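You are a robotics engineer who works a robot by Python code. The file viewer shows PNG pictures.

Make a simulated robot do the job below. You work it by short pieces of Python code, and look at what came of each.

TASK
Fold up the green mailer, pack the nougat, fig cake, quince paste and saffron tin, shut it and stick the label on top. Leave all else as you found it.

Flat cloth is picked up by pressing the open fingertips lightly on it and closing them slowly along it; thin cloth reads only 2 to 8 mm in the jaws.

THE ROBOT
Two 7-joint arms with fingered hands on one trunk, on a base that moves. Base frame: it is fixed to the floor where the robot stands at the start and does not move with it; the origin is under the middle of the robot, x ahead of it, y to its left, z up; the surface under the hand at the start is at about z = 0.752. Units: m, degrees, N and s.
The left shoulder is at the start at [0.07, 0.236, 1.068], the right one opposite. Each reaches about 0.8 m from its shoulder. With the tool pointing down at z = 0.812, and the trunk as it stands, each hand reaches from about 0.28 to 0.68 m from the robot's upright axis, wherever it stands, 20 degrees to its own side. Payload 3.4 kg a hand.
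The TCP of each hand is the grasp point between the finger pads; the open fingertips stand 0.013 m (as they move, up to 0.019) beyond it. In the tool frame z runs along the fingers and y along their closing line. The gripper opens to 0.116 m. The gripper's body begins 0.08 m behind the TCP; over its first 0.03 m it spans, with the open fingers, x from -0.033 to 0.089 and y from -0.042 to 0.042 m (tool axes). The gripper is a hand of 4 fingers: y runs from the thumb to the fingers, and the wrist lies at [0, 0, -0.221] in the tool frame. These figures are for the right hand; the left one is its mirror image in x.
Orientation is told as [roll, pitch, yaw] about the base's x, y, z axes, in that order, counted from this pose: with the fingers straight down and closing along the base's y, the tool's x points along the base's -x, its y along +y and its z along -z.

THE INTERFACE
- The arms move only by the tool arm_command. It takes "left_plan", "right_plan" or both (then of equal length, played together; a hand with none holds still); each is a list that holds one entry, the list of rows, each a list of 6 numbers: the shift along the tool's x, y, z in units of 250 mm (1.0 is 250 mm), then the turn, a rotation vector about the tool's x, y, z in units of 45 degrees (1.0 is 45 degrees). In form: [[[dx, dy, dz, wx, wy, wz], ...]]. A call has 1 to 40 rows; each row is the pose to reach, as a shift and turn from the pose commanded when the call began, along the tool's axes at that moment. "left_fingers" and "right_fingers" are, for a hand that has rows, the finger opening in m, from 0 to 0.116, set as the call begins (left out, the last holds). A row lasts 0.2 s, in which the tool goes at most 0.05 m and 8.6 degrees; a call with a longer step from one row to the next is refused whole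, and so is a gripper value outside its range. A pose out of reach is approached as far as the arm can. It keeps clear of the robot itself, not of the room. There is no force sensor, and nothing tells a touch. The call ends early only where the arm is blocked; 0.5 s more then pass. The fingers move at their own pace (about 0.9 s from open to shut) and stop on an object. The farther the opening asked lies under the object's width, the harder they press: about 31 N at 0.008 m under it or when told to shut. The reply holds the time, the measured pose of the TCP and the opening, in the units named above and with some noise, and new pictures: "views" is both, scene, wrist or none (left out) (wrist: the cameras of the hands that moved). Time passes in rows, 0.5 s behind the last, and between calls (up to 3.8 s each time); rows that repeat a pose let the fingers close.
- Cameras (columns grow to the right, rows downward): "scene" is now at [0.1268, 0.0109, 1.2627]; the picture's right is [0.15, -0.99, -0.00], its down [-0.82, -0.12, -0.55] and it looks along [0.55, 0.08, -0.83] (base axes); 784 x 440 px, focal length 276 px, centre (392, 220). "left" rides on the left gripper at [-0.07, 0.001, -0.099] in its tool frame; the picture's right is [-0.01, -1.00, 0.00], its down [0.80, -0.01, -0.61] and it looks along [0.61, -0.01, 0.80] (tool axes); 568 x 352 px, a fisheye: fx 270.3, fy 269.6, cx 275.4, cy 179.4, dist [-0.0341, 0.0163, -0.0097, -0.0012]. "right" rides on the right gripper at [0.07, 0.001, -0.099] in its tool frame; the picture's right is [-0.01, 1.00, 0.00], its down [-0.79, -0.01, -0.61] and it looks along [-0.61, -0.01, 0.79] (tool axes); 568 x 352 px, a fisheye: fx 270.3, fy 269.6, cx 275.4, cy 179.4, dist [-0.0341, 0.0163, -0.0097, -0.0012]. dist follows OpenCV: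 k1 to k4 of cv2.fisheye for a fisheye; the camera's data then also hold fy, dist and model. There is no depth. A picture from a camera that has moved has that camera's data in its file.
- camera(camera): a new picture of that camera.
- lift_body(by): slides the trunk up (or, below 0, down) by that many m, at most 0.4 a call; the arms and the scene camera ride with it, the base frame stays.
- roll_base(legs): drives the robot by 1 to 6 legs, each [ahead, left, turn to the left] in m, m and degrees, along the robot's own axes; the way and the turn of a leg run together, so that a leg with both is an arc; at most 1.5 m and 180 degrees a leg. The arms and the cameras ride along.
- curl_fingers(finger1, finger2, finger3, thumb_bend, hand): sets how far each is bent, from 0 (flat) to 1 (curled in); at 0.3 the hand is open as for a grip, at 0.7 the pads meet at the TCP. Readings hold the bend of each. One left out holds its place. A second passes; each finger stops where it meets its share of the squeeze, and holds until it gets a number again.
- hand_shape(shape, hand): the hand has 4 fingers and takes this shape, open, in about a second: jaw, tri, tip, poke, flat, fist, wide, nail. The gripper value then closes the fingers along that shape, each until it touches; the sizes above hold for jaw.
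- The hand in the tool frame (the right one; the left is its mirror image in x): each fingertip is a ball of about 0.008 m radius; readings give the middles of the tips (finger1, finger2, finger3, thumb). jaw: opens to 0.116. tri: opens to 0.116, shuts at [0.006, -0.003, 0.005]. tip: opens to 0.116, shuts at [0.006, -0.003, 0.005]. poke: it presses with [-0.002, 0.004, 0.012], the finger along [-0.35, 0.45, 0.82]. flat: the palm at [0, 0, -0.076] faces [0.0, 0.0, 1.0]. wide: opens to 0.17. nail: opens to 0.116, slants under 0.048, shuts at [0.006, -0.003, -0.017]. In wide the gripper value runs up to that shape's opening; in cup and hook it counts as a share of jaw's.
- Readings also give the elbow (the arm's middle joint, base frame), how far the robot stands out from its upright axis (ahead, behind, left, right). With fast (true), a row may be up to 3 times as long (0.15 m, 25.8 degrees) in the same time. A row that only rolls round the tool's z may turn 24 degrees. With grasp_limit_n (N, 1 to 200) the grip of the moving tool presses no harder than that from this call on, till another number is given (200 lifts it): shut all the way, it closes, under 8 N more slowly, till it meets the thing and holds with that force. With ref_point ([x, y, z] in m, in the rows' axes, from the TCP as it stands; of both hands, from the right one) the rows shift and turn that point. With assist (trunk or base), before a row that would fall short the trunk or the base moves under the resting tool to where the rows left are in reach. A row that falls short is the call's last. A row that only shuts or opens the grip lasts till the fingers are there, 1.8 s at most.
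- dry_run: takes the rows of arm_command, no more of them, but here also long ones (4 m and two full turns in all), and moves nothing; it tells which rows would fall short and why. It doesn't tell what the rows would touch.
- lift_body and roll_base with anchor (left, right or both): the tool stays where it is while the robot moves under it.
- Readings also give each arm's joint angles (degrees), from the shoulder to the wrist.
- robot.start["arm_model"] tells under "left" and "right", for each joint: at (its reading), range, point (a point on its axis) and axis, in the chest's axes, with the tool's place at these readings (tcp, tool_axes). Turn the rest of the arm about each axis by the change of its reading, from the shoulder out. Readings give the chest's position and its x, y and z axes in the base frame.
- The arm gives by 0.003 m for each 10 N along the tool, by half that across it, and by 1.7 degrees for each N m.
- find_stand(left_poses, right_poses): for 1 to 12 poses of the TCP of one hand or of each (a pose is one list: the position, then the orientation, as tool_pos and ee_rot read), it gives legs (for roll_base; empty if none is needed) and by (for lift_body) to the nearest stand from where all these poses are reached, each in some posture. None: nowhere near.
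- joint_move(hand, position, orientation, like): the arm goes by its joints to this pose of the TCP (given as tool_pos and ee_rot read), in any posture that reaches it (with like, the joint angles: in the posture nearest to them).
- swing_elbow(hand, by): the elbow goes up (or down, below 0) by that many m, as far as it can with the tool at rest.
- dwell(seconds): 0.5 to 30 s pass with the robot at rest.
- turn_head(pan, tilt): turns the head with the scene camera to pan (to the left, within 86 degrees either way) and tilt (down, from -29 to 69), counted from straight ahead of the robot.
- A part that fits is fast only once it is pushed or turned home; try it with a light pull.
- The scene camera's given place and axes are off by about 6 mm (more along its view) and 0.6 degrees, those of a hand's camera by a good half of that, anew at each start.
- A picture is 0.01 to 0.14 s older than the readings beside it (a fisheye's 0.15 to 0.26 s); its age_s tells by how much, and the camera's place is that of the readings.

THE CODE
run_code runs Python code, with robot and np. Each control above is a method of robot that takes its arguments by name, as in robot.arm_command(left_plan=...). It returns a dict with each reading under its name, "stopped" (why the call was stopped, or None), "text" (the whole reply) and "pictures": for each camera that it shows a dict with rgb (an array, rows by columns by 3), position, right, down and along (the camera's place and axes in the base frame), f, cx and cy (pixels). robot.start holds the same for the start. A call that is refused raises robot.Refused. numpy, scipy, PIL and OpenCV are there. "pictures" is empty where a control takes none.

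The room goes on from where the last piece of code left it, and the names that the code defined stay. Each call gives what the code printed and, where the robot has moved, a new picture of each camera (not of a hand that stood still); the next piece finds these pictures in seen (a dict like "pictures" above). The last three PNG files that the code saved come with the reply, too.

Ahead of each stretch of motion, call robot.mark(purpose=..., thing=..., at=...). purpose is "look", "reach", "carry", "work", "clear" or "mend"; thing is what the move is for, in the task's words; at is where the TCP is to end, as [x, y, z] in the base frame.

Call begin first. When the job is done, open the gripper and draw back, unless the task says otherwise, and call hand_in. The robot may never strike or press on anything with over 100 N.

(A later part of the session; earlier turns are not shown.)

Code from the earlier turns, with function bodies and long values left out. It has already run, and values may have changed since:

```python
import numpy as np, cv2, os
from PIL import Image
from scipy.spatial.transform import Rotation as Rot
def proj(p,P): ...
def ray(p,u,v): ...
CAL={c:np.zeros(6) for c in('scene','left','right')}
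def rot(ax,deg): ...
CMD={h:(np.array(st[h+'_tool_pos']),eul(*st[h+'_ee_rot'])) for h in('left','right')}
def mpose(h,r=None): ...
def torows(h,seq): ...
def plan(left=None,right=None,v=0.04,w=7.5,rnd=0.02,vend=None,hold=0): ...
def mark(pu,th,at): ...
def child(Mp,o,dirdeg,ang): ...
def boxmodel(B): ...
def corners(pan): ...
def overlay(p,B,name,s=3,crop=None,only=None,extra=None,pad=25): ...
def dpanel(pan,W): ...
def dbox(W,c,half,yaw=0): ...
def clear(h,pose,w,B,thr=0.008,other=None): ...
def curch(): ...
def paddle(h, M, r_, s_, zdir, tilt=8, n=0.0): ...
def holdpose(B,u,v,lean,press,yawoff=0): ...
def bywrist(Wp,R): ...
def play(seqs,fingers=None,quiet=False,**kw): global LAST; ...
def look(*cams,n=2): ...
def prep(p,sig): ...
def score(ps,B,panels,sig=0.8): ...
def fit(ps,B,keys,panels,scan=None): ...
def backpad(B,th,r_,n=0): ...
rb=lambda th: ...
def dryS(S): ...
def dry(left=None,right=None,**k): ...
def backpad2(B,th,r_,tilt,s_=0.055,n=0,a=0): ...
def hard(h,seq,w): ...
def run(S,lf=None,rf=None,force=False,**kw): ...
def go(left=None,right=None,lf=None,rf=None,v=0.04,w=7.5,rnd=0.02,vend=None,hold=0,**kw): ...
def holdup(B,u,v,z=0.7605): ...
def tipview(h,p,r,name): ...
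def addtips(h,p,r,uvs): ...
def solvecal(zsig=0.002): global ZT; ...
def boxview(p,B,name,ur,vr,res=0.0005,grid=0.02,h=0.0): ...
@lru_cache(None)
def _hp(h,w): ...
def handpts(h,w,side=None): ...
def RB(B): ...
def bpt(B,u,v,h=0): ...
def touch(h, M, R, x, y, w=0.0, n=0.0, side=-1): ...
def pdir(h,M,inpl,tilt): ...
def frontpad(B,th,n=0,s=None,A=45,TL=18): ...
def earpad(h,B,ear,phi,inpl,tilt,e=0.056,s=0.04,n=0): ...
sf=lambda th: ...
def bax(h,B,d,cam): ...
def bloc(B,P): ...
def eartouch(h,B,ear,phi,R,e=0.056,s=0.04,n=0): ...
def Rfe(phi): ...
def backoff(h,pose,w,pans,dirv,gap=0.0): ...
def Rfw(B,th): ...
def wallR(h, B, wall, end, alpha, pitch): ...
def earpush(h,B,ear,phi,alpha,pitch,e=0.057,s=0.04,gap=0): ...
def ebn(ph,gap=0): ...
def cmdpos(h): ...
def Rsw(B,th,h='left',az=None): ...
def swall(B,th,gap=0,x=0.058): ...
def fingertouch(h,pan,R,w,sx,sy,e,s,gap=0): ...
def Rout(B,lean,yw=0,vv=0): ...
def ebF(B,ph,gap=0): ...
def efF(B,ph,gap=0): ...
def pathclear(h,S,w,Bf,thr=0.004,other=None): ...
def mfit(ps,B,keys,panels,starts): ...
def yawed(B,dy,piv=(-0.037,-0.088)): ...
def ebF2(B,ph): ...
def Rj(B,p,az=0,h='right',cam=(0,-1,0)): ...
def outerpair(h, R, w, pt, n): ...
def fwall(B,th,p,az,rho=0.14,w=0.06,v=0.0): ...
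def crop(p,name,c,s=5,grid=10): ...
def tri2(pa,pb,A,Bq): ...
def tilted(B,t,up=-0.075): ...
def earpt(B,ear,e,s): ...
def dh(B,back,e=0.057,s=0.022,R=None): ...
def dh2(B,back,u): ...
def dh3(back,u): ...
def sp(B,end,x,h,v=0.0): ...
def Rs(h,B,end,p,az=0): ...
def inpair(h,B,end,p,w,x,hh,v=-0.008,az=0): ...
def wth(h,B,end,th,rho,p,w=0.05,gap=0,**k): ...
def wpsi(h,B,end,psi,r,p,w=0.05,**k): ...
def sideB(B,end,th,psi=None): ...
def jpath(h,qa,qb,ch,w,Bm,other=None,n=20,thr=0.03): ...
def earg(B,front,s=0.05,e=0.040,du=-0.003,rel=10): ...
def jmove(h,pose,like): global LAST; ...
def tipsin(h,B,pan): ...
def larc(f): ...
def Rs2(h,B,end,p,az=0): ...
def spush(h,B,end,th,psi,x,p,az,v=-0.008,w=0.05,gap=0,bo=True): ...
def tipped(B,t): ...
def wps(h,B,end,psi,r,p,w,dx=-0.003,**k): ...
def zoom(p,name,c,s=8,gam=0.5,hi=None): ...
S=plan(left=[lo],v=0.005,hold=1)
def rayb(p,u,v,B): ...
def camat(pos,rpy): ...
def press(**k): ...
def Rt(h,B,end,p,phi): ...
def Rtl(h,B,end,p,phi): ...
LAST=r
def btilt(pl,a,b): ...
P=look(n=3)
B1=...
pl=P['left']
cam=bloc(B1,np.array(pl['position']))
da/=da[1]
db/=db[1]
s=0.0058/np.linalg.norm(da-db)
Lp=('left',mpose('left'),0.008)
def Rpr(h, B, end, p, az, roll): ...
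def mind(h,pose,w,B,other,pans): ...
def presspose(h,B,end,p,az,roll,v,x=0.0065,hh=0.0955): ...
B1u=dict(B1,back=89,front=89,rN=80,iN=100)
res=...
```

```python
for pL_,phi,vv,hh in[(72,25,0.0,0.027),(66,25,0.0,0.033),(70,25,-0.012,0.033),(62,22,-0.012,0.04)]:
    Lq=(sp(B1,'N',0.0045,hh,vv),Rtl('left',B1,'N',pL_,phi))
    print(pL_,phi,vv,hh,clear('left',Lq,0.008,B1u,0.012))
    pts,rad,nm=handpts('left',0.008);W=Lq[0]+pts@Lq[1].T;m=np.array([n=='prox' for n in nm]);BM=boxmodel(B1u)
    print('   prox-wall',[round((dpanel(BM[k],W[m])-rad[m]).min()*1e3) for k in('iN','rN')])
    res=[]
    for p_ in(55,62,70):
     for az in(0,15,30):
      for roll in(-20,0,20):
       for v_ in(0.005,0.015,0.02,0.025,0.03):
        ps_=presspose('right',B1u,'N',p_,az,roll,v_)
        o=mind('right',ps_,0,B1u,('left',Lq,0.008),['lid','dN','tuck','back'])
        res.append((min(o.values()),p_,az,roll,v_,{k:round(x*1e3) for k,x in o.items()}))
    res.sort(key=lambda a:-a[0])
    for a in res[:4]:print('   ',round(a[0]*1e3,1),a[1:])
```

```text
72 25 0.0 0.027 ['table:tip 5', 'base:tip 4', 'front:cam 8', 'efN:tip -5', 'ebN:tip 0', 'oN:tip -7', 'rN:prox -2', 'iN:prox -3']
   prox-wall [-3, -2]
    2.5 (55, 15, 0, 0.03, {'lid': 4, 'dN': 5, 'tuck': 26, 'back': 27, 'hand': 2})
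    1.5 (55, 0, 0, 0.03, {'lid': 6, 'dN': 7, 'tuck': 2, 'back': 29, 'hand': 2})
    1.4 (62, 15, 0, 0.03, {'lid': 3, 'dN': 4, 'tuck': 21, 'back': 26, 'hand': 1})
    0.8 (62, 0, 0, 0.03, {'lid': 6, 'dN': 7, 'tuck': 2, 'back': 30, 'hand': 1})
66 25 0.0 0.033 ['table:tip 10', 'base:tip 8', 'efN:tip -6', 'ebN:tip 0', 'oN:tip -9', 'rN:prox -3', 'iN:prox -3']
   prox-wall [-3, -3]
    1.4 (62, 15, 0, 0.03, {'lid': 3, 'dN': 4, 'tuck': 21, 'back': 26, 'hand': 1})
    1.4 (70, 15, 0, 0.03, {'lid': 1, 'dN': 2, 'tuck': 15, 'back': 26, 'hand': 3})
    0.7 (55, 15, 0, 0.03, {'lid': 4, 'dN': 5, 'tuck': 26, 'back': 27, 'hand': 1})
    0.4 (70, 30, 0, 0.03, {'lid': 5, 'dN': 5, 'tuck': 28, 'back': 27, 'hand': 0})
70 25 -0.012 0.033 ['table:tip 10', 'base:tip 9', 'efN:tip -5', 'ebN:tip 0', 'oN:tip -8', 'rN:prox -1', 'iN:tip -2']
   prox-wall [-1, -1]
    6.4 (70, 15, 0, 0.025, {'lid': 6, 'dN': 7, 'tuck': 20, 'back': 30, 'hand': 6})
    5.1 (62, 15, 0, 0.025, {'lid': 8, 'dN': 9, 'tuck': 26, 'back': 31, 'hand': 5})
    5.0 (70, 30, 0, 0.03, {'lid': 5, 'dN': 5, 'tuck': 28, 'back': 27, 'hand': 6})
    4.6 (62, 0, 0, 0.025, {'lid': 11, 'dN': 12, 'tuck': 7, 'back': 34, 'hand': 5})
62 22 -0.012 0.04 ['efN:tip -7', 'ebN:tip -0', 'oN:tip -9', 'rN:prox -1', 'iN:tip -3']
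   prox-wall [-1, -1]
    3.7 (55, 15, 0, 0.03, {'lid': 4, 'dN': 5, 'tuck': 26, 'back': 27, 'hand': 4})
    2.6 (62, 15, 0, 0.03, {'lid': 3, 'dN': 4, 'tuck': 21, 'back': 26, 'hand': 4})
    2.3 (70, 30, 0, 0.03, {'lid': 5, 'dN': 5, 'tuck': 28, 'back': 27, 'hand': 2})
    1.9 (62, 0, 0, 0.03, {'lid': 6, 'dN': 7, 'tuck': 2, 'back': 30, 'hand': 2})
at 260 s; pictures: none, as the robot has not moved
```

```python
BM=boxmodel(B1u)
for phi,hh,vv in[(32,0.038,-0.012),(36,0.043,-0.009),(40,0.048,-0.006),(45,0.056,-0.004)]:
    Lq=(sp(B1,'N',0.0045,hh,vv),Rtl('left',B1,'N',88,phi))
    pts,rad,nm=handpts('left',0.008);W=Lq[0]+pts@Lq[1].T;m=np.array([n in('prox','palm','mid') for n in nm])
    print(phi,hh,vv,'front,bridge',[round((dpanel(BM[k],W[m])-rad[m]).min()*1e3) for k in('front','rN')],'cam',np.round(bloc(B1,Lq[0]+Lq[1]@[-0.07,0,-0.099]),3))
    res=[]
    for p_ in(62,70,78):
     for az in(0,15,30):
       for v_ in(0.01,0.015,0.02,0.025,0.03,0.035):
        ps_=presspose('right',B1u,'N',p_,az,0,v_)
        o=mind('right',ps_,0,B1u,('left',Lq,0.008),['lid','dN','tuck','back'])
        res.append((min(o.values()),p_,az,v_,{k:round(x*1e3) for k,x in o.items()}))
    res.sort(key=lambda a:-a[0])
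    for a in res[:3]:print('   ',round(a[0]*1e3,1),a[1:])
    a=res[0];ps_=presspose('right',B1u,'N',a[1],a[2],0,a[3])
    up=(CMD['right'][0]+[0,0,0.09],CMD['right'][1])
    dry(left=[Lq],right=[up,(ps_[0]+[0,-0.03,0.03],ps_[1]),ps_])
print([ (j.get('range')) for j in robot.start['arm_model']['left']['joints']] if 'joints' in robot.start['arm_model']['left'] else robot.start['arm_model']['left'].keys())
```

```text
32 0.038 -0.012 front,bridge [3, 4] cam [-0.115 -0.124  0.085]
    7.9 (78, 15, 0.03, {'lid': 8, 'dN': 8, 'tuck': 16, 'back': 32, 'hand': 8})
    7.8 (62, 30, 0.03, {'lid': 8, 'dN': 8, 'tuck': 35, 'back': 28, 'hand': 10})
    7.6 (62, 15, 0.025, {'lid': 8, 'dN': 9, 'tuck': 26, 'back': 31, 'hand': 9})
18 rows: right hand would fall short: row 10, 11, 12, 13, 14, 15, 16, 17, 18 (row 10: joint 3, 7 at its end (1 is at the shoulder); short by 0.016 m and 8.0 degrees; another posture of the arm reaches the last pose; with assist the robot looks for a place from which the rows are in reach)
36 0.043 -0.009 front,bridge [4, 5] cam [-0.115 -0.124  0.082]
    9.9 (70, 30, 0.025, {'lid': 10, 'dN': 10, 'tuck': 33, 'back': 32, 'hand': 11})
    8.9 (62, 30, 0.025, {'lid': 13, 'dN': 13, 'tuck': 40, 'back': 33, 'hand': 9})
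    8.6 (78, 0, 0.025, {'lid': 11, 'dN': 11, 'tuck': 9, 'back': 35, 'hand': 9})
18 rows: right hand would fall short: row 10, 11, 12, 13, 14, 15, 16, 17, 18 (row 10: joint 3, 7 at its end (1 is at the shoulder); short by 0.016 m and 8.0 degrees; another posture of the arm reaches the last pose; with assist the robot looks for a place from which the rows are in reach)
40 0.048 -0.006 front,bridge [4, 6] cam [-0.115 -0.123  0.079]
    12.1 (78, 30, 0.02, {'lid': 12, 'dN': 12, 'tuck': 29, 'back': 35, 'hand': 12})
    11.2 (70, 15, 0.02, {'lid': 11, 'dN': 12, 'tuck': 25, 'back': 34, 'hand': 11})
    10.9 (78, 15, 0.025, {'lid': 13, 'dN': 13, 'tuck': 20, 'back': 36, 'hand': 11})
18 rows: right hand would fall short: row 9, 10, 11, 12, 13, 14, 15, 16, 17, 18 (row 9: joint 3, 7 at its end (1 is at the shoulder); short by 0.007 m and 3.0 degrees; another posture of the arm reaches the last pose; with assist the robot looks for a place from which the rows are in reach)
45 0.056 -0.004 front,bridge [5, 8] cam [-0.114 -0.124  0.076]
    12.1 (78, 30, 0.02, {'lid': 12, 'dN': 12, 'tuck': 29, 'back': 35, 'hand': 12})
    11.9 (78, 15, 0.025, {'lid': 13, 'dN': 13, 'tuck': 20, 'back': 36, 'hand': 12})
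    10.8 (70, 15, 0.02, {'lid': 11, 'dN': 12, 'tuck': 25, 'back': 34, 'hand': 11})
18 rows: right hand would fall short: row 9, 10, 11, 12, 13, 14, 15, 16, 17, 18 (row 9: joint 3, 7 at its end (1 is at the shoulder); short by 0.007 m and 3.0 degrees; another posture of the arm reaches the last pose; with assist the robot looks for a place from which the rows are in reach)
dict_keys(['at', 'range', 'point', 'axis', 'slides', 'tcp', 'tool_axes'])
at 260 s; pictures: scene
```

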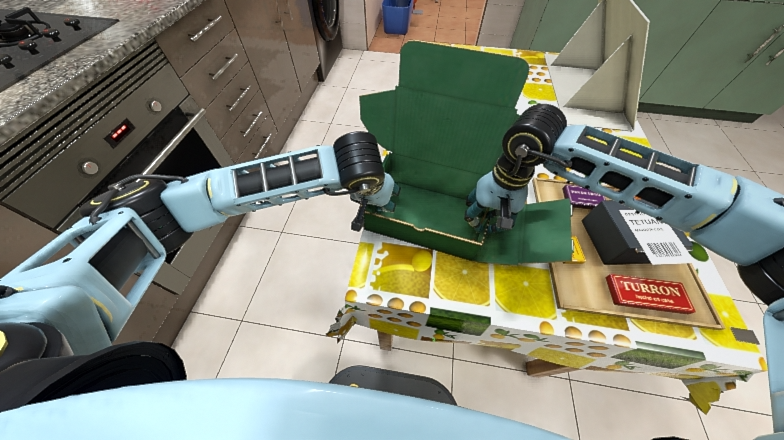

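```python
for uv,vv in[((297,305),-0.072),((277,305),0.072)]:
    d=rayb(pl,*uv,B1);print(uv,np.round(cam+d*(vv-cam[1])/d[1],4))
B1v=dict(B1,back=87,front=87,rN=80,iN=100)
res=[]
for p_ in(60,65,70,78):
 for az in(10,20,30,40):
   for v_ in(0.035,0.04,0.045,0.05):
    ps_=presspose('right',B1v,'N',p_,az,180,v_,x=0.0085)
    o=mind('right',ps_,0,B1v,Lp,['lid','dN','tuck','back'])
    res.append((min(o['hand']-0.007,o['lid'],o['dN'],o['tuck']),p_,az,v_,{k:round(x*1e3) for k,x in o.items()}))
res.sort(key=lambda a:-a[0])
for a in res[:6]:print('   ',round(a[0]*1e3,1),a[1:])
a=res[0];ps_=presspose('right',B1v,'N',a[1],a[2],180,a[3],x=0.0085)
print(np.round(RB(B1).T@ps_[1],2),bloc(B1,ps_[0]))
up=(CMD['right'][0]+[0,0,0.08],CMD['right'][1])
dry(right=[up,(ps_[0]+RB(B1)@[0.04,-0.01,0.03],ps_[1]),ps_,(ps_[0]-[0,0,0.015],ps_[1])])
```

```text
(297, 305) [-0.1082 -0.072   0.0827]
(277, 305) [-0.1135  0.072   0.0802]
    -1.8 (65, 40, 0.045, {'lid': 0, 'dN': 0, 'tuck': 32, 'back': 18, 'hand': 5})
    -1.9 (78, 40, 0.04, {'lid': -2, 'dN': -2, 'tuck': 23, 'back': 21, 'hand': 7})
    -1.9 (60, 30, 0.045, {'lid': -2, 'dN': -1, 'tuck': 30, 'back': 18, 'hand': 5})
    -2.3 (70, 10, 0.045, {'lid': -2, 'dN': -1, 'tuck': 12, 'back': 22, 'hand': 5})
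    -2.5 (65, 20, 0.04, {'lid': -2, 'dN': 0, 'tuck': 23, 'back': 21, 'hand': 5})
    -2.5 (78, 20, 0.035, {'lid': 0, 'dN': 1, 'tuck': 17, 'back': 24, 'hand': 4})
[[ 0.94 -0.12 -0.32]
 [-0.02 -0.96  0.27]
 [-0.34 -0.25 -0.91]] [-0.12544945  0.0523461   0.10670937]
16 rows: every row is in reach
at 260 s; pictures: scene
```

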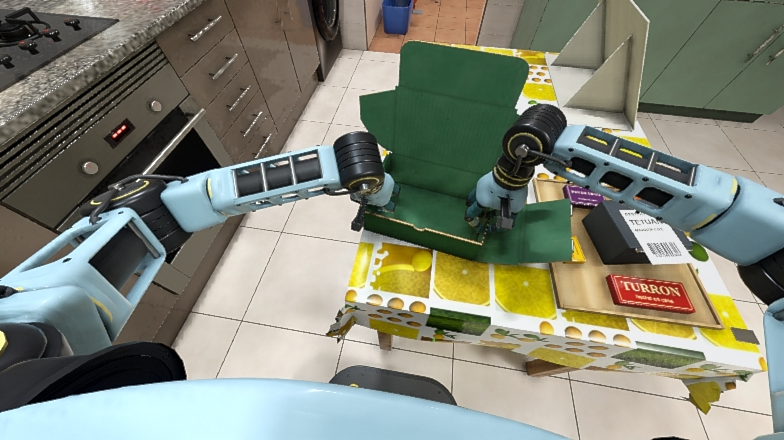

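```python
pp=presspose('right',B1v,'N',70,8,180,0.045,x=0.0055,hh=0.0955)
p0_,Rr=CMD['right']
from scipy.spatial.transform import Rotation as Rot_
def mid(Ra,Rb,s): return Ra@Rot.from_rotvec(s*Rot.from_matrix(Ra.T@Rb).as_rotvec()).as_matrix()
w1=(p0_+[0,0,0.004],Rr)
w2=(p0_+[0,0.003,0.075],Rr)
w3=(bpt(B1,0.03,0.005,0.125),mid(Rr,pp[1],0.6))
w4=(bpt(B1,-0.07,0.033,0.125),pp[1])
w5=(pp[0]+[0,0,0.011],pp[1])
S=plan(right=[w2,w3,w4,w5],v=0.035,vend=0.015)
for i,q in enumerate(S['right']):
    c=clear('right',q,0.03 if i<4 else 0,B1,0.008,Lp)
    if c:print(i,c)
print(len(S['right']),dryS(S))
```

```text
Traceback (most recent call last):
  File "code175", line 10, in <module>
    S=plan(right=[w2,w3,w4,w5],v=0.035,vend=0.015)
  File "code7", line 63, in plan
    N=max(len(timed(d,v,w,None,vend)) for d in D.values())
  File "code7", line 63, in <genexpr>
    N=max(len(timed(d,v,w,None,vend)) for d in D.values())
              ~~~~~^^^^^^^^^^^^^^^^^
  File "code7", line 33, in timed
    rem=np.cumsum(dp[::-1])[::-1];sp=np.minimum(sp,np.maximum(vend[1],vend[1]+(rem-vend[0])*0.5)/v)
                                                              ~~~~^^^
TypeError: 'float' object is not subscriptable
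at 260 s; pictures: none, as the robot has not moved
```

```python
S=plan(right=[w2,w3,w4,w5],v=0.035,vend=(0.02,0.012))
for i,q in enumerate(S['right']):
    c=clear('right',q,0.03 if i<4 else 0,B1,0.008,Lp)
    if c:print(i,c)
print(len(S['right']),dryS(S))
```

```text
0 ['efF:tip 6']
1 ['efF:tip 7']
15 ['lid:prox 6', 'dN:prox 7', 'hand:prox 7']
16 ['lid:prox 3', 'dN:prox 5', 'hand:prox 7']
17 ['lid:prox 1', 'dN:prox 3']
18 (True, '18 rows: every row is in reach')
at 260 s; pictures: scene
```

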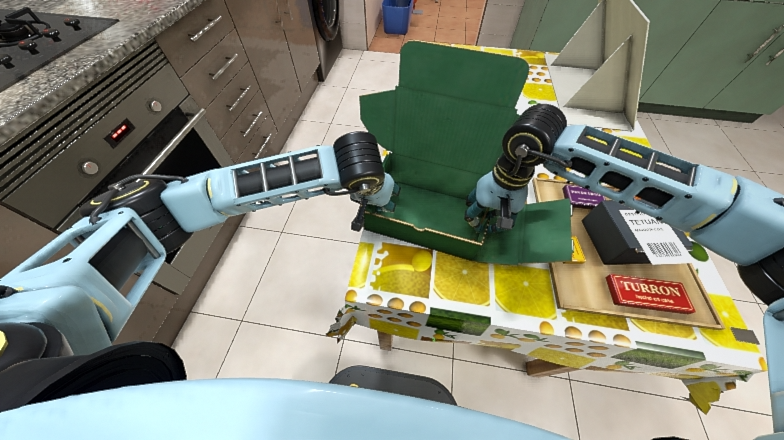

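```python
mark('reach','green mailer: top of the left side wall',pp[0])
sq=[(p0_,Rr)]*1+S['right']
run({'right':sq[:7]},rf=0.055,force=True,quiet=True)
r=run({'right':sq[7:]},rf=0.0,force=True)
print(r['right_fingertips'],r['left_fingertips'])
P=look(n=3)
zoom(P['left'],'z2.png',(250,270,380,352),9,0.5)
Image.fromarray(P['right']['rgb']).resize((1136,704),Image.BICUBIC).save('z1.png')
```

```text
right at [0.4399 0.3514 0.8693] [-2.7, -19.8, 80.7] err mm [-0.9  1.   0. ] deg 0.1 w 0.0001 q [85.5, 1.2, -80.4, 61.3, -94.3, 76.6, 69.2]
[[0.0197, 0.0061, 0.0057], [-0.0188, 0.011, 0.003], [-0.0187, 0.0013, 0.0012], [0.019, -0.0024, 0.0038]] [[-0.0187, 0.0119, 0.0027], [0.0191, 0.0122, 0.0031], [0.0186, -0.011, 0.0032], [-0.0196, -0.0109, 0.0033]]
at 266 s; pictures: scene, right, z2.png, z1.png
```

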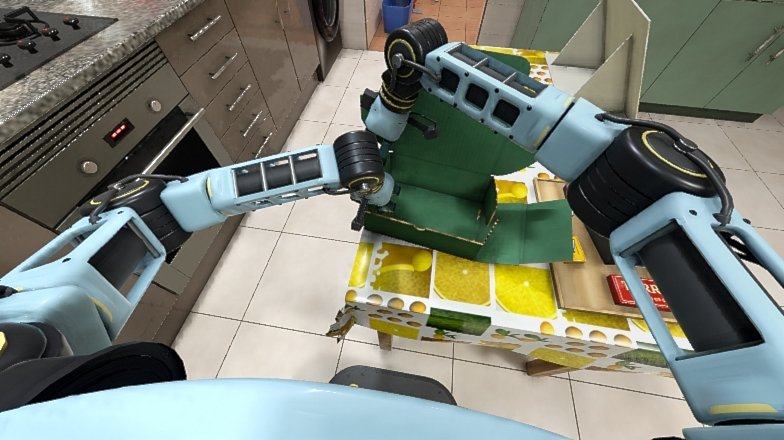

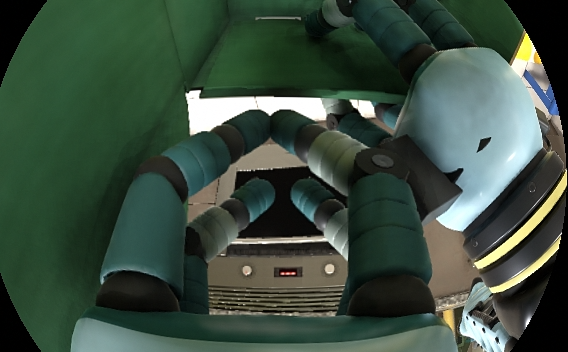

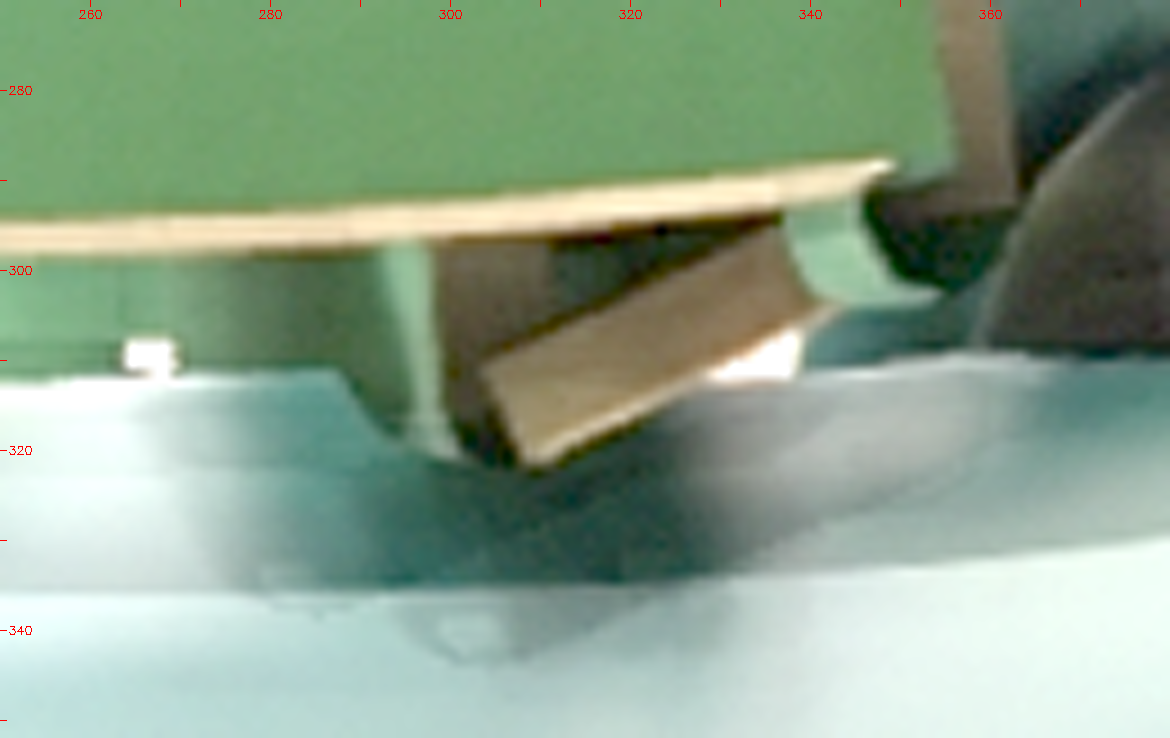

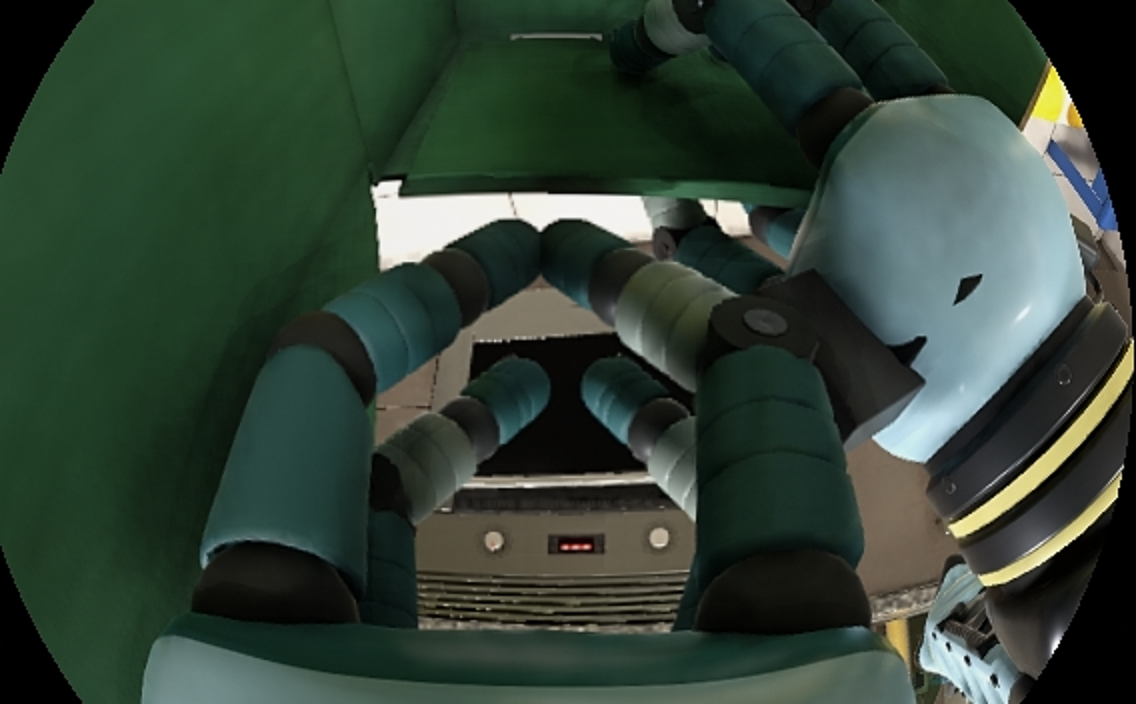

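```python
P=look(n=3);pr=P['right']
zoom(pr,'z1.png',(180,0,340,130),7,0.5)
zoom(pr,'z2.png',(330,80,490,260),6,0.5)
camR=bloc(B1,np.array(pr['position']));print(camR)
pR,RR=mpose('right');print([np.round(bloc(B1,pR+RR@np.array(t)),4) for t in LAST['right_fingertips']])
for uv,hh in[((277,89),0.0872),((277,96),0.0855),((277,18),0.001),((201,90),0.0872)]:
    d=rayb(pr,*uv,B1);print(uv,np.round(camR+d*(hh-camR[2])/d[2],4))
```

```text
[-0.0291662   0.03402503  0.18857811]
[array([-0.1137,  0.0379,  0.1035]), array([-0.1491,  0.033 ,  0.1189]), array([-0.1483,  0.0426,  0.1209]), array([-0.1136,  0.0463,  0.1059])]
(277, 89) [-0.1068  0.0391  0.0872]
(277, 96) [-0.1124  0.0393  0.0855]
(277, 18) [-0.105   0.0422  0.001 ]
(201, 90) [-0.1061  0.0759  0.0872]
at 266 s; pictures: z1.png, z2.png
```

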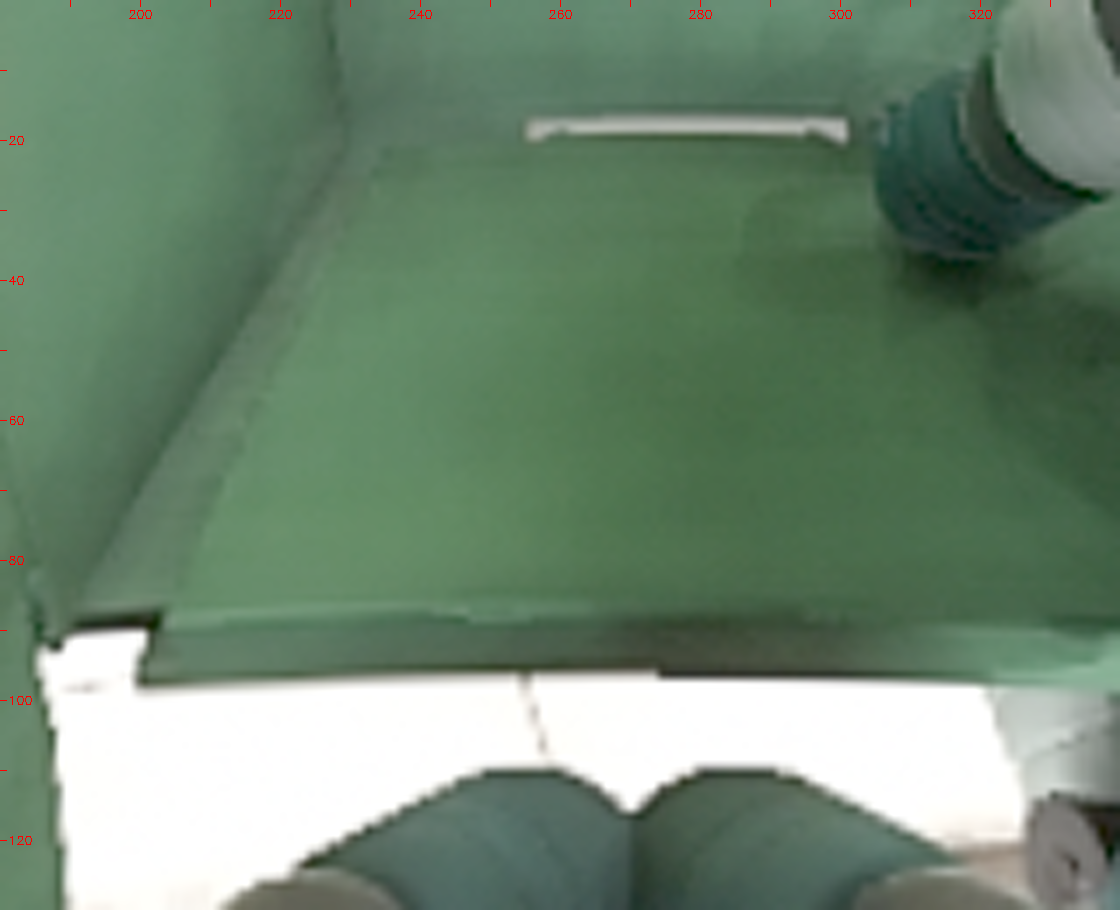

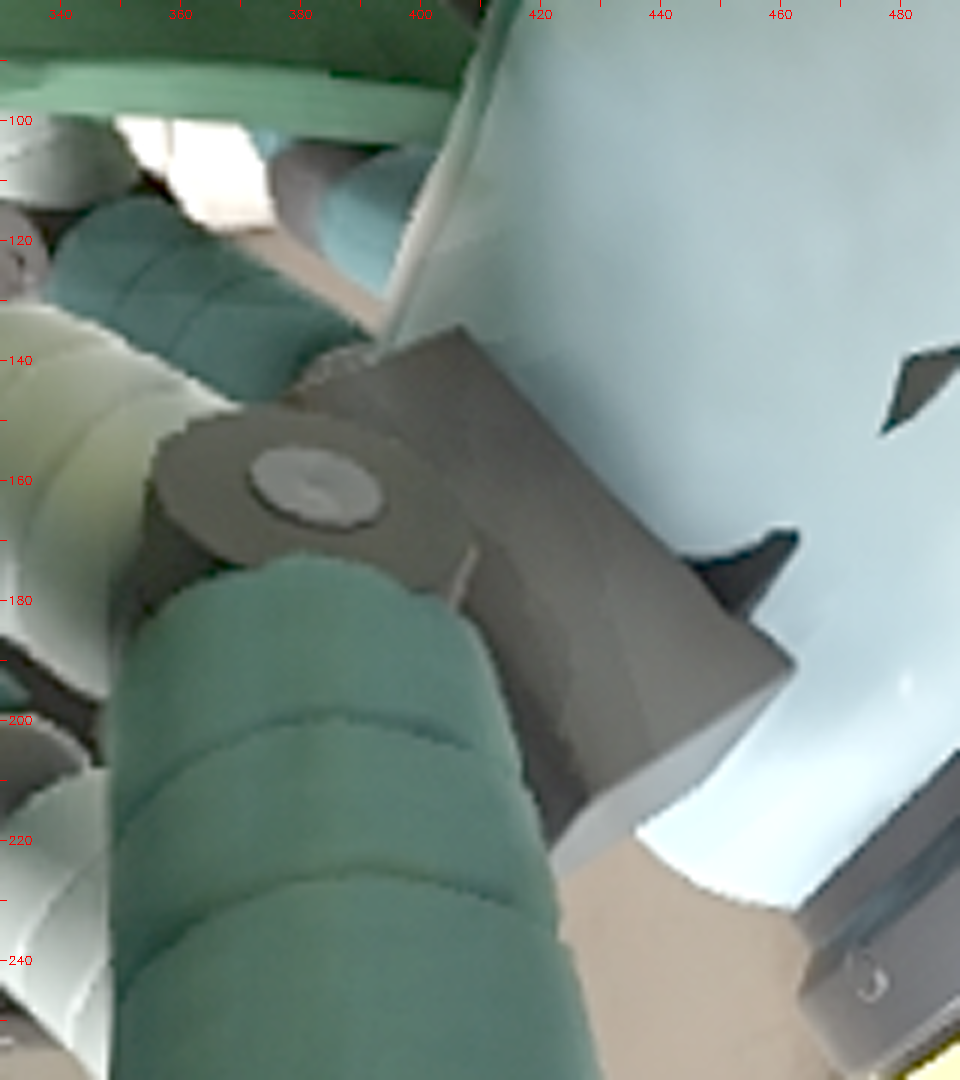

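```python
def ballsil(p,c,r=0.008):
    o=np.array(p['position']);d=c-o;D=np.linalg.norm(d);d/=D;a=np.cross(d,[0,0,1.]);a/=np.linalg.norm(a);b=np.cross(d,a);th=np.arcsin(r/D)
    t=np.linspace(0,2*np.pi,40);return proj(p,o+D*(np.cos(th)*d+np.sin(th)*(np.cos(t)[:,None]*a+np.sin(t)[:,None]*b)))
def drawballs(p,hs,name,c,s=6):
    im=np.ascontiguousarray(cv2.resize(p['rgb'][c[1]:c[3],c[0]:c[2]],None,fx=s,fy=s,interpolation=cv2.INTER_CUBIC));im=((im/255.)**0.55*255).astype(np.uint8)
    for h in hs:
        pp_,R_=mpose(h)
        for t in LAST[h+'_fingertips']:
            for u,v in (ballsil(p,pp_+R_@np.array(t))+0.5-c[:2])*s:
                if abs(u)<5e3 and abs(v)<5e3: cv2.circle(im,(int(u),int(v)),1,(255,0,255),-1)
    Image.fromarray(im).save(name)
r=robot.dwell(seconds=0.5) if False else None
drawballs(pr,['right','left'],'z1.png',(220,0,370,220),5)
print(CAL)
```

```text
{'scene': array([ 0.00175382,  0.00137861, -0.00278019,  0.00205743,  0.00781868,
       -0.00914706]), 'left': array([-0.00219581, -0.00036376, -0.00544115,  0.00297287,  0.00379288,
        0.00183254]), 'right': array([ 0.00383702,  0.00222514, -0.00308979,  0.0058616 ,  0.00517758,
        0.0003368 ])}
at 266 s; pictures: z1.png
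```

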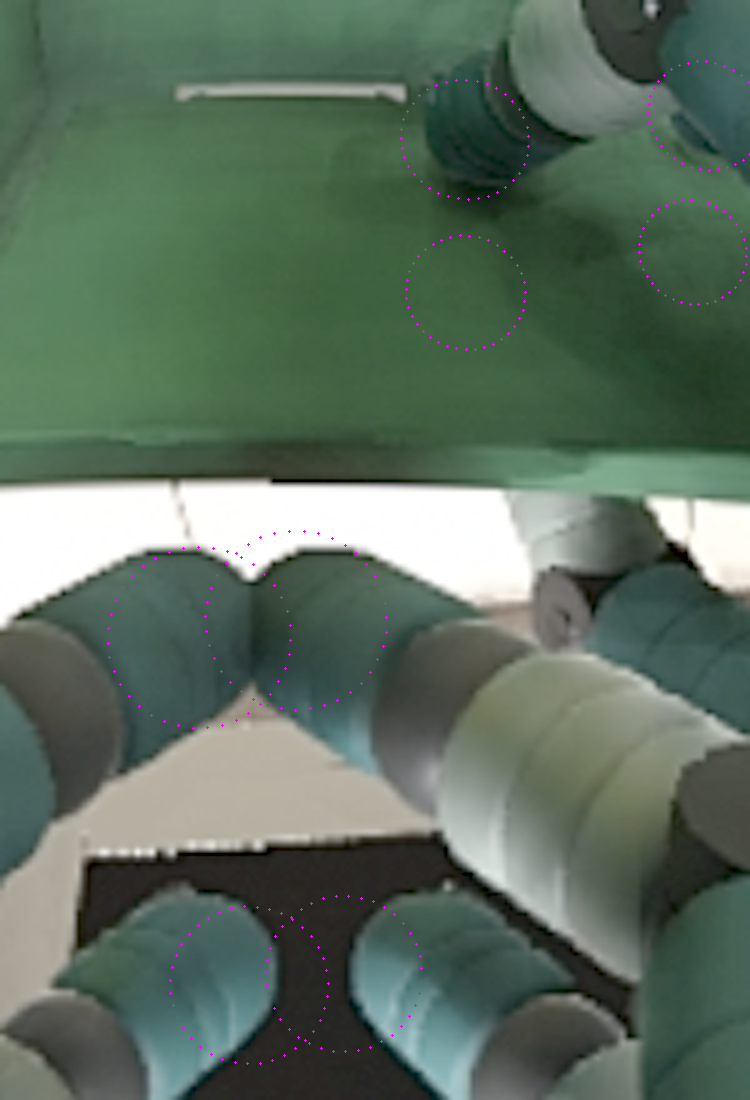

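```python
pLm,RLm=mpose('left');o=RLm.T@(np.array(pr['position'])-pLm);print('Rcam in L tool',o)
for uv in[(407,134),(462,190),(430,212),(422,220),(378,147),(422,226)]:
    d=RLm.T@ray(pr,*uv)
    print(uv,[np.round(o+d*(xx-o[0])/d[0],4) for xx in(0.030,0.036,0.042)])
for du,dh_ in[(0,0),(0.0065,-0.009),(0.0065,-0.015)]:
    q=(CMD['right'][0]+RB(B1)@[du,0,dh_],CMD['right'][1])
    pts,rad,nm=handpts('right',0);W=(q[0]+pts@q[1].T-pLm)@RLm
    m=[i for i in range(len(W)) if nm[i]=='prox' and W[i,0]<0.066]
    print(du,dh_,np.round(W[m],3).tolist())
```

```text
Rcam in L tool [ 0.09920573  0.07542104 -0.14069416]
(407, 134) [array([ 0.03  ,  0.008 , -0.0943]), array([ 0.036 ,  0.0139, -0.0983]), array([ 0.042 ,  0.0197, -0.1024])]
(462, 190) [array([ 0.03  ,  0.0108, -0.1252]), array([ 0.036 ,  0.0164, -0.1265]), array([ 0.042 ,  0.022 , -0.1279])]
(430, 212) [array([ 0.03  , -0.011 , -0.1205]), array([ 0.036 , -0.0035, -0.1222]), array([ 0.042,  0.004, -0.124])]
(422, 220) [array([ 0.03  , -0.0187, -0.1199]), array([ 0.036 , -0.0105, -0.1217]), array([ 0.042 , -0.0024, -0.1235])]
(378, 147) [array([ 0.03  , -0.0116, -0.0819]), array([ 0.036 , -0.0041, -0.087 ]), array([ 0.042 ,  0.0034, -0.0921])]
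(422, 226) [array([ 0.03  , -0.0212, -0.1216]), array([ 0.036 , -0.0128, -0.1233]), array([ 0.042 , -0.0044, -0.1249])]
0 0 [[0.065, 0.01, -0.115], [0.061, 0.008, -0.108], [0.057, 0.006, -0.101], [0.063, -0.031, -0.111]]
0.0065 -0.009 [[0.065, 0.02, -0.114], [0.061, 0.017, -0.107], [0.057, 0.015, -0.1], [0.053, 0.012, -0.093], [0.063, -0.021, -0.11], [0.059, -0.024, -0.103]]
0.0065 -0.015 [[0.062, 0.02, -0.109], [0.058, 0.018, -0.102], [0.055, 0.015, -0.095], [0.051, 0.013, -0.088], [0.064, -0.019, -0.111], [0.06, -0.021, -0.104], [0.057, -0.024, -0.097]]
at 266 s; pictures: none, as the robot has not moved
```

```python
pc_,Rp=CMD['right']
c0=pc_+RB(B1)@[0.0063,0.004,-0.006]
mark('work','green mailer: press the left inner wall\'s top down till its tabs click',c0-[0,0,0.005])
r=press(right=[(c0,Rp),(c0-[0,0,0.018],Rp)],v=0.007,rnd=0.002,hold=1,force=True)
print(LAST['right_fingertips'],LAST['left_fingertips'],LAST['left_tool_pos'])
P=look(n=3)
zoom(P['left'],'z2.png',(250,270,380,352),9,0.5)
zoom(P['right'],'z1.png',(180,0,340,150),7,0.5)
```

```text
right at [0.4428 0.3456 0.857 ] [-2.7, -19.6, 80.6] err mm [-1.   2.1 11.7] deg 0.3 w 0.0003 q [84.1, 1.9, -81.0, 60.9, -94.7, 75.5, 68.1]
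[[0.0202, 0.0047, 0.0036], [-0.0188, 0.011, 0.003], [-0.0187, 0.0013, 0.0012], [0.0185, -0.0041, 0.0049]] [[-0.0187, 0.0119, 0.0027], [0.0191, 0.0122, 0.0031], [0.0186, -0.011, 0.0032], [-0.0196, -0.0109, 0.0033]] [0.3933, 0.3406, 0.7769]
at 268 s; pictures: scene, right, z2.png, z1.png
```

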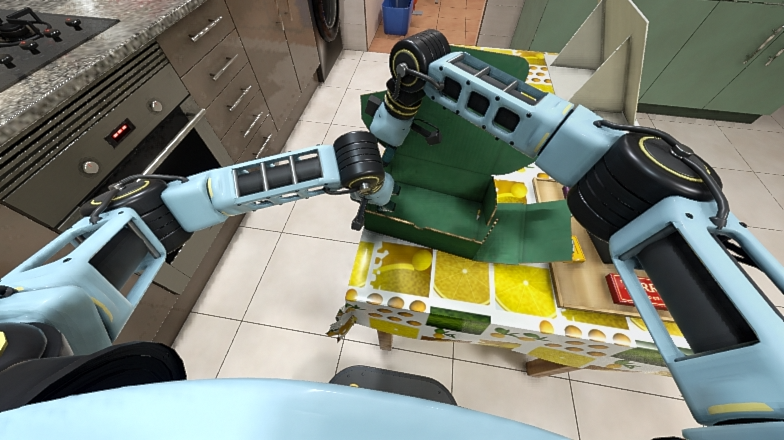

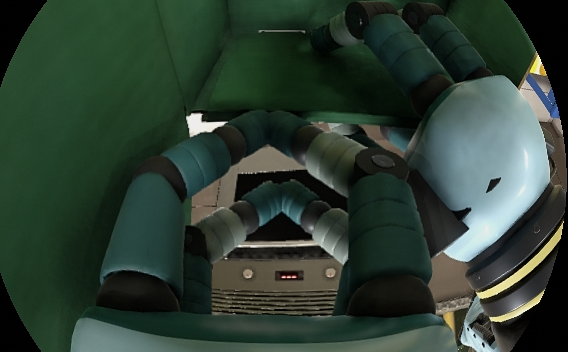

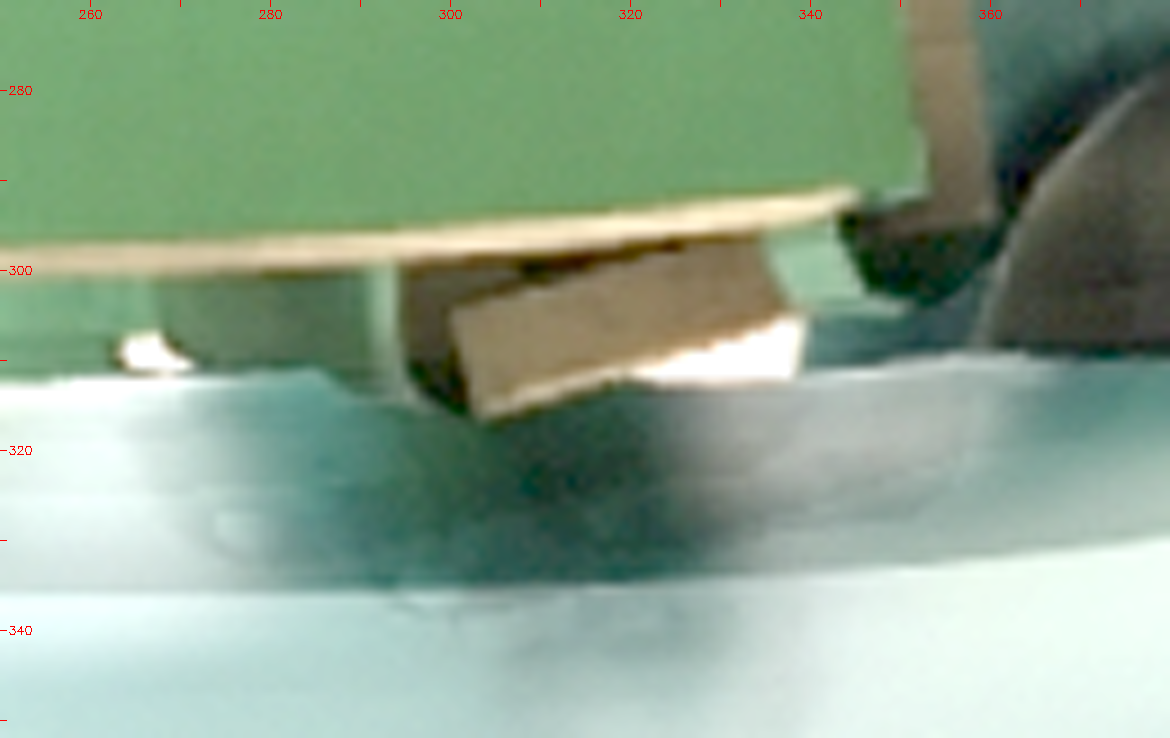

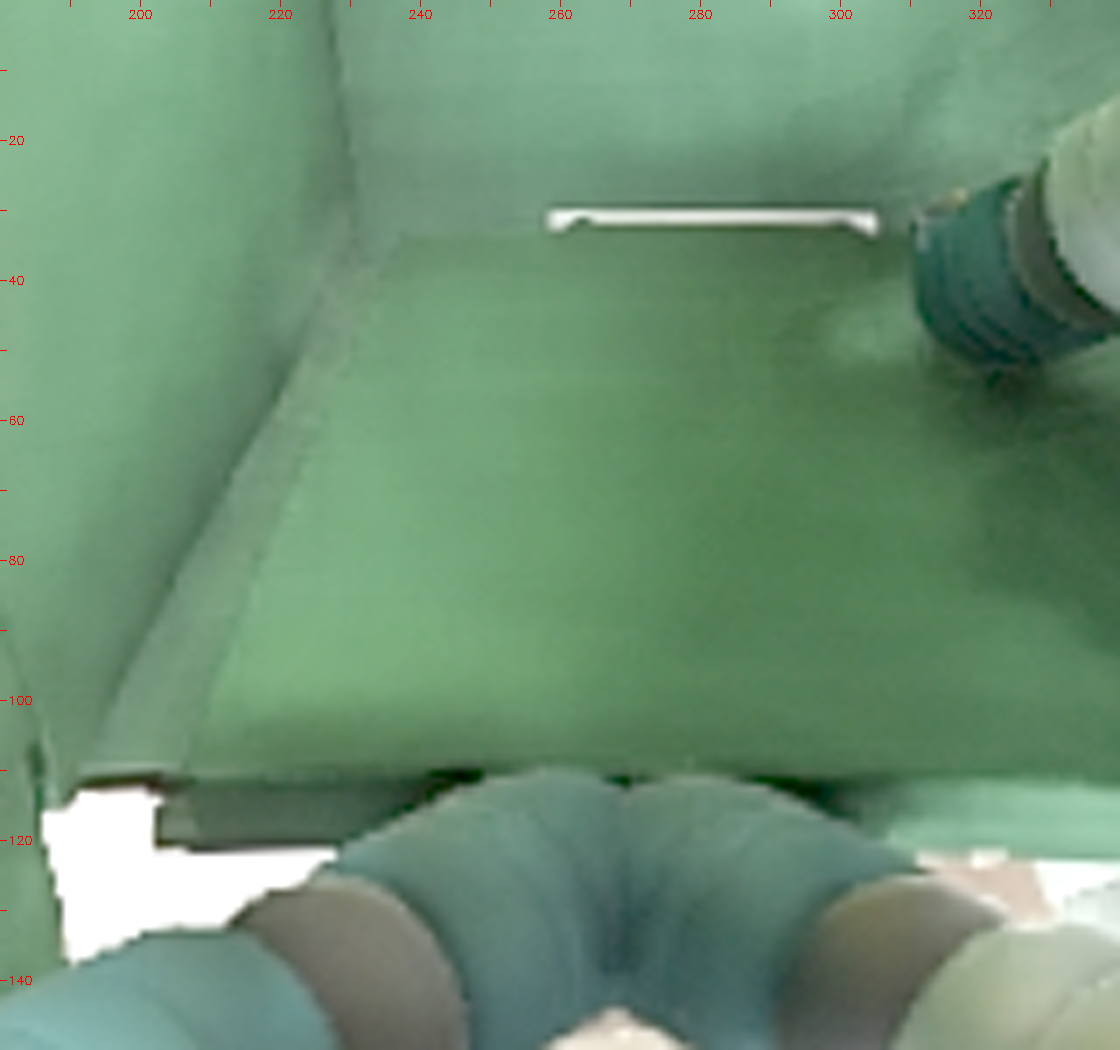

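```python
pr=P['right'];pl=P['left']
print('tilt',btilt(pl,(304,317),(339,305)))
camR=bloc(B1,np.array(pr['position']));print(camR)
pR,RR=mpose('right');print([np.round(bloc(B1,pR+RR@np.array(t)),4) for t in LAST['right_fingertips']])
for uv,hh in[((230,111.5),0.0862),((230,121),0.0855),((320,112),0.0862),((320,122),0.0855),((281,30),0.001),((281,32.5),0.001),((245,33.5),0.002)]:
    d=rayb(pr,*uv,B1);print(uv,np.round(camR+d*(hh-camR[2])/d[2],4))
cam=bloc(B1,np.array(pl['position']))
da=rayb(pl,304,317,B1);db=rayb(pl,339,305,B1);da/=da[1];db/=db[1];s=0.0058/np.linalg.norm(da-db);print(s,cam+s*da,cam+s*db)
```

```text
tilt (np.float64(13.46991424092975), np.float64(0.1360202141190456))
[-0.02458641  0.03699169  0.1768743 ]
[array([-0.1072,  0.043 ,  0.0931]), array([-0.1439,  0.0368,  0.1065]), array([-0.143 ,  0.0464,  0.1086]), array([-0.1091,  0.0518,  0.0929])]
(230, 111.5) [-0.1069  0.0635  0.0862]
(230, 121) [-0.1137  0.0647  0.0855]
(320, 112) [-0.1067  0.0226  0.0862]
(320, 122) [-0.1137  0.0219  0.0855]
(281, 30) [-0.1054  0.0423  0.001 ]
(281, 32.5) [-0.1074  0.0424  0.001 ]
(245, 33.5) [-0.1071  0.0673  0.002 ]
0.04201216607273505 [-0.10760865 -0.06920281  0.08613039] [-0.11325246 -0.06920281  0.08479347]
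at 268 s; pictures: none, as the robot has not moved
```

```python
pc_,Rp=CMD['right']
r=press(right=[(pc_+RB(B1)@[0.0015,-0.001,-0.0075],Rp)],v=0.004,rnd=0.002,hold=1,force=True)
print(LAST['right_fingertips'],LAST['left_fingertips'],LAST['left_tool_pos'])
P=look(n=3)
zoom(P['left'],'z2.png',(250,270,380,352),9,0.5)
zoom(P['right'],'z1.png',(180,0,340,150),7,0.5)
```

```text
right at [0.4426 0.3424 0.8548] [-3.2, -19.7, 80.6] err mm [ 0.   0.2 17. ] deg 0.6 w 0.0018 q [83.9, 2.3, -81.2, 61.6, -95.0, 75.3, 68.3]
[[0.0202, 0.0047, 0.0036], [-0.0188, 0.011, 0.003], [-0.0187, 0.0013, 0.0012], [0.0186, -0.0047, 0.0025]] [[-0.0187, 0.0119, 0.0027], [0.0191, 0.0122, 0.0031], [0.0186, -0.011, 0.0032], [-0.0196, -0.0109, 0.0033]] [0.393, 0.3406, 0.777]
at 269 s; pictures: scene, z2.png, z1.png
```

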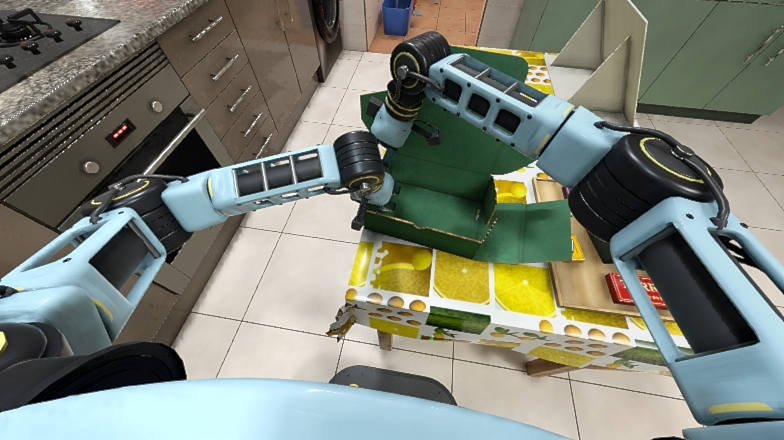

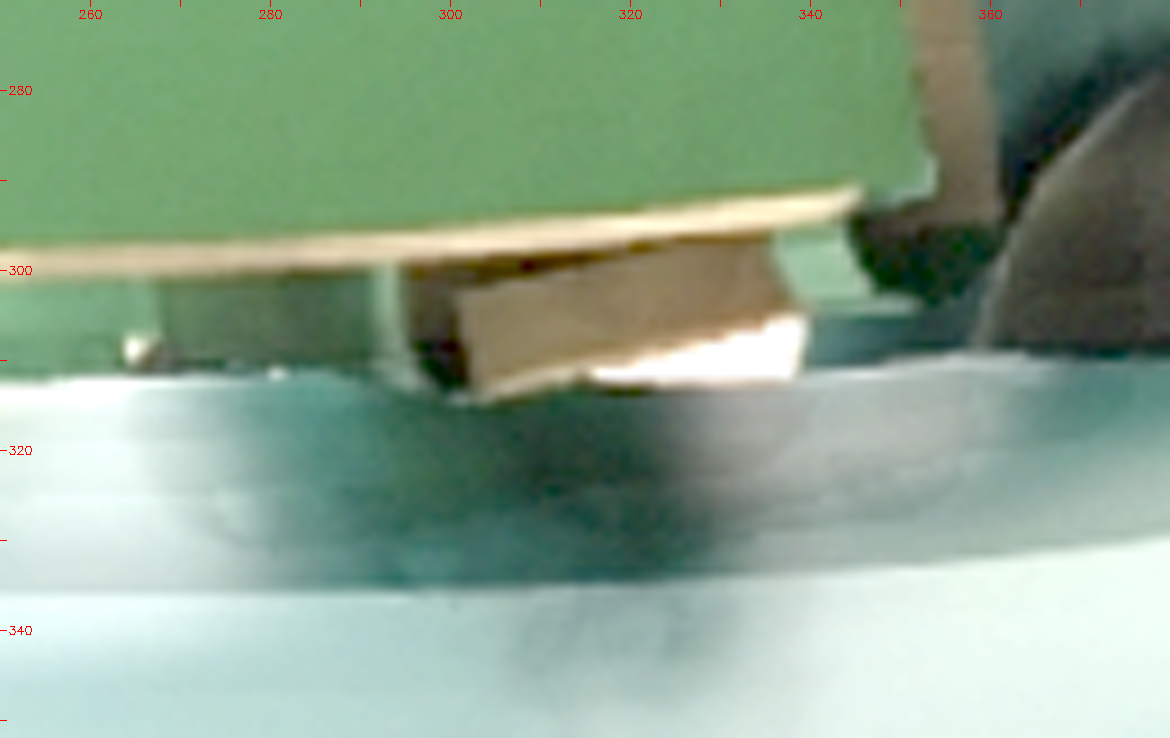

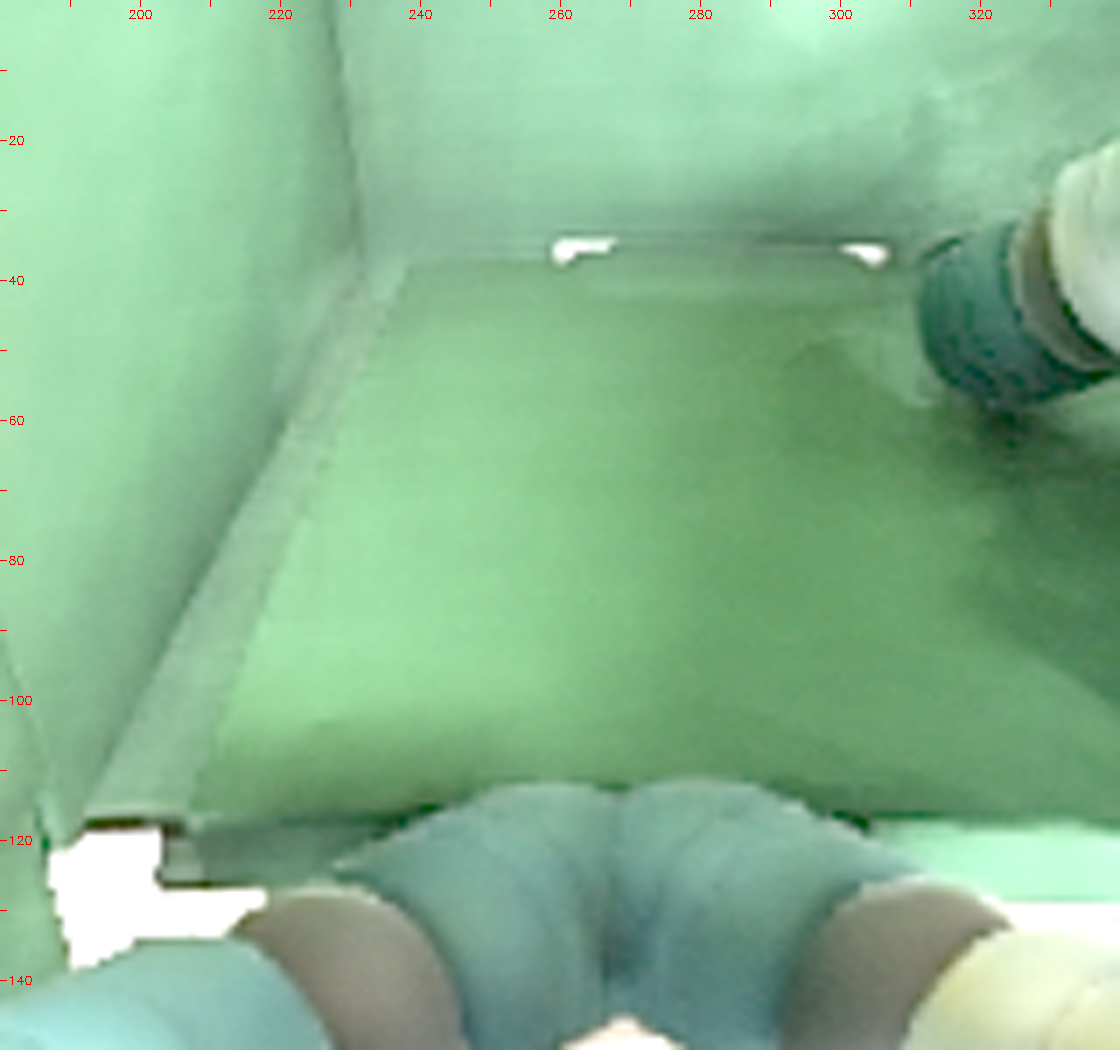

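```python
pr=P['right']
print(proj(pr,np.array([sp(B1,'N',0.011,0.001,v) for v in(-0.058,-0.042,-0.026,0.042)])))
print(proj(P['scene'],np.array([sp(B1,'N',0.011,0.001,v) for v in(-0.058,-0.042,-0.026,0.042)])))
zoom(pr,'z1.png',(300,0,460,110),7,0.5)
print('tilt',btilt(P['left'],(303.5,315),(339,305)))
```

```text
[[414.36528304  52.15924757]
 [395.54387172  48.80807725]
 [375.49709373  45.81282569]
 [280.96516472  39.17321216]]
[[371.22101549 223.53492465]
 [373.74181242 217.87071703]
 [376.19387238 212.36096075]
 [385.91004627 190.528807  ]]
tilt (np.float64(10.079544895449704), np.float64(0.13574966893732757))
at 269 s; pictures: z1.png
```

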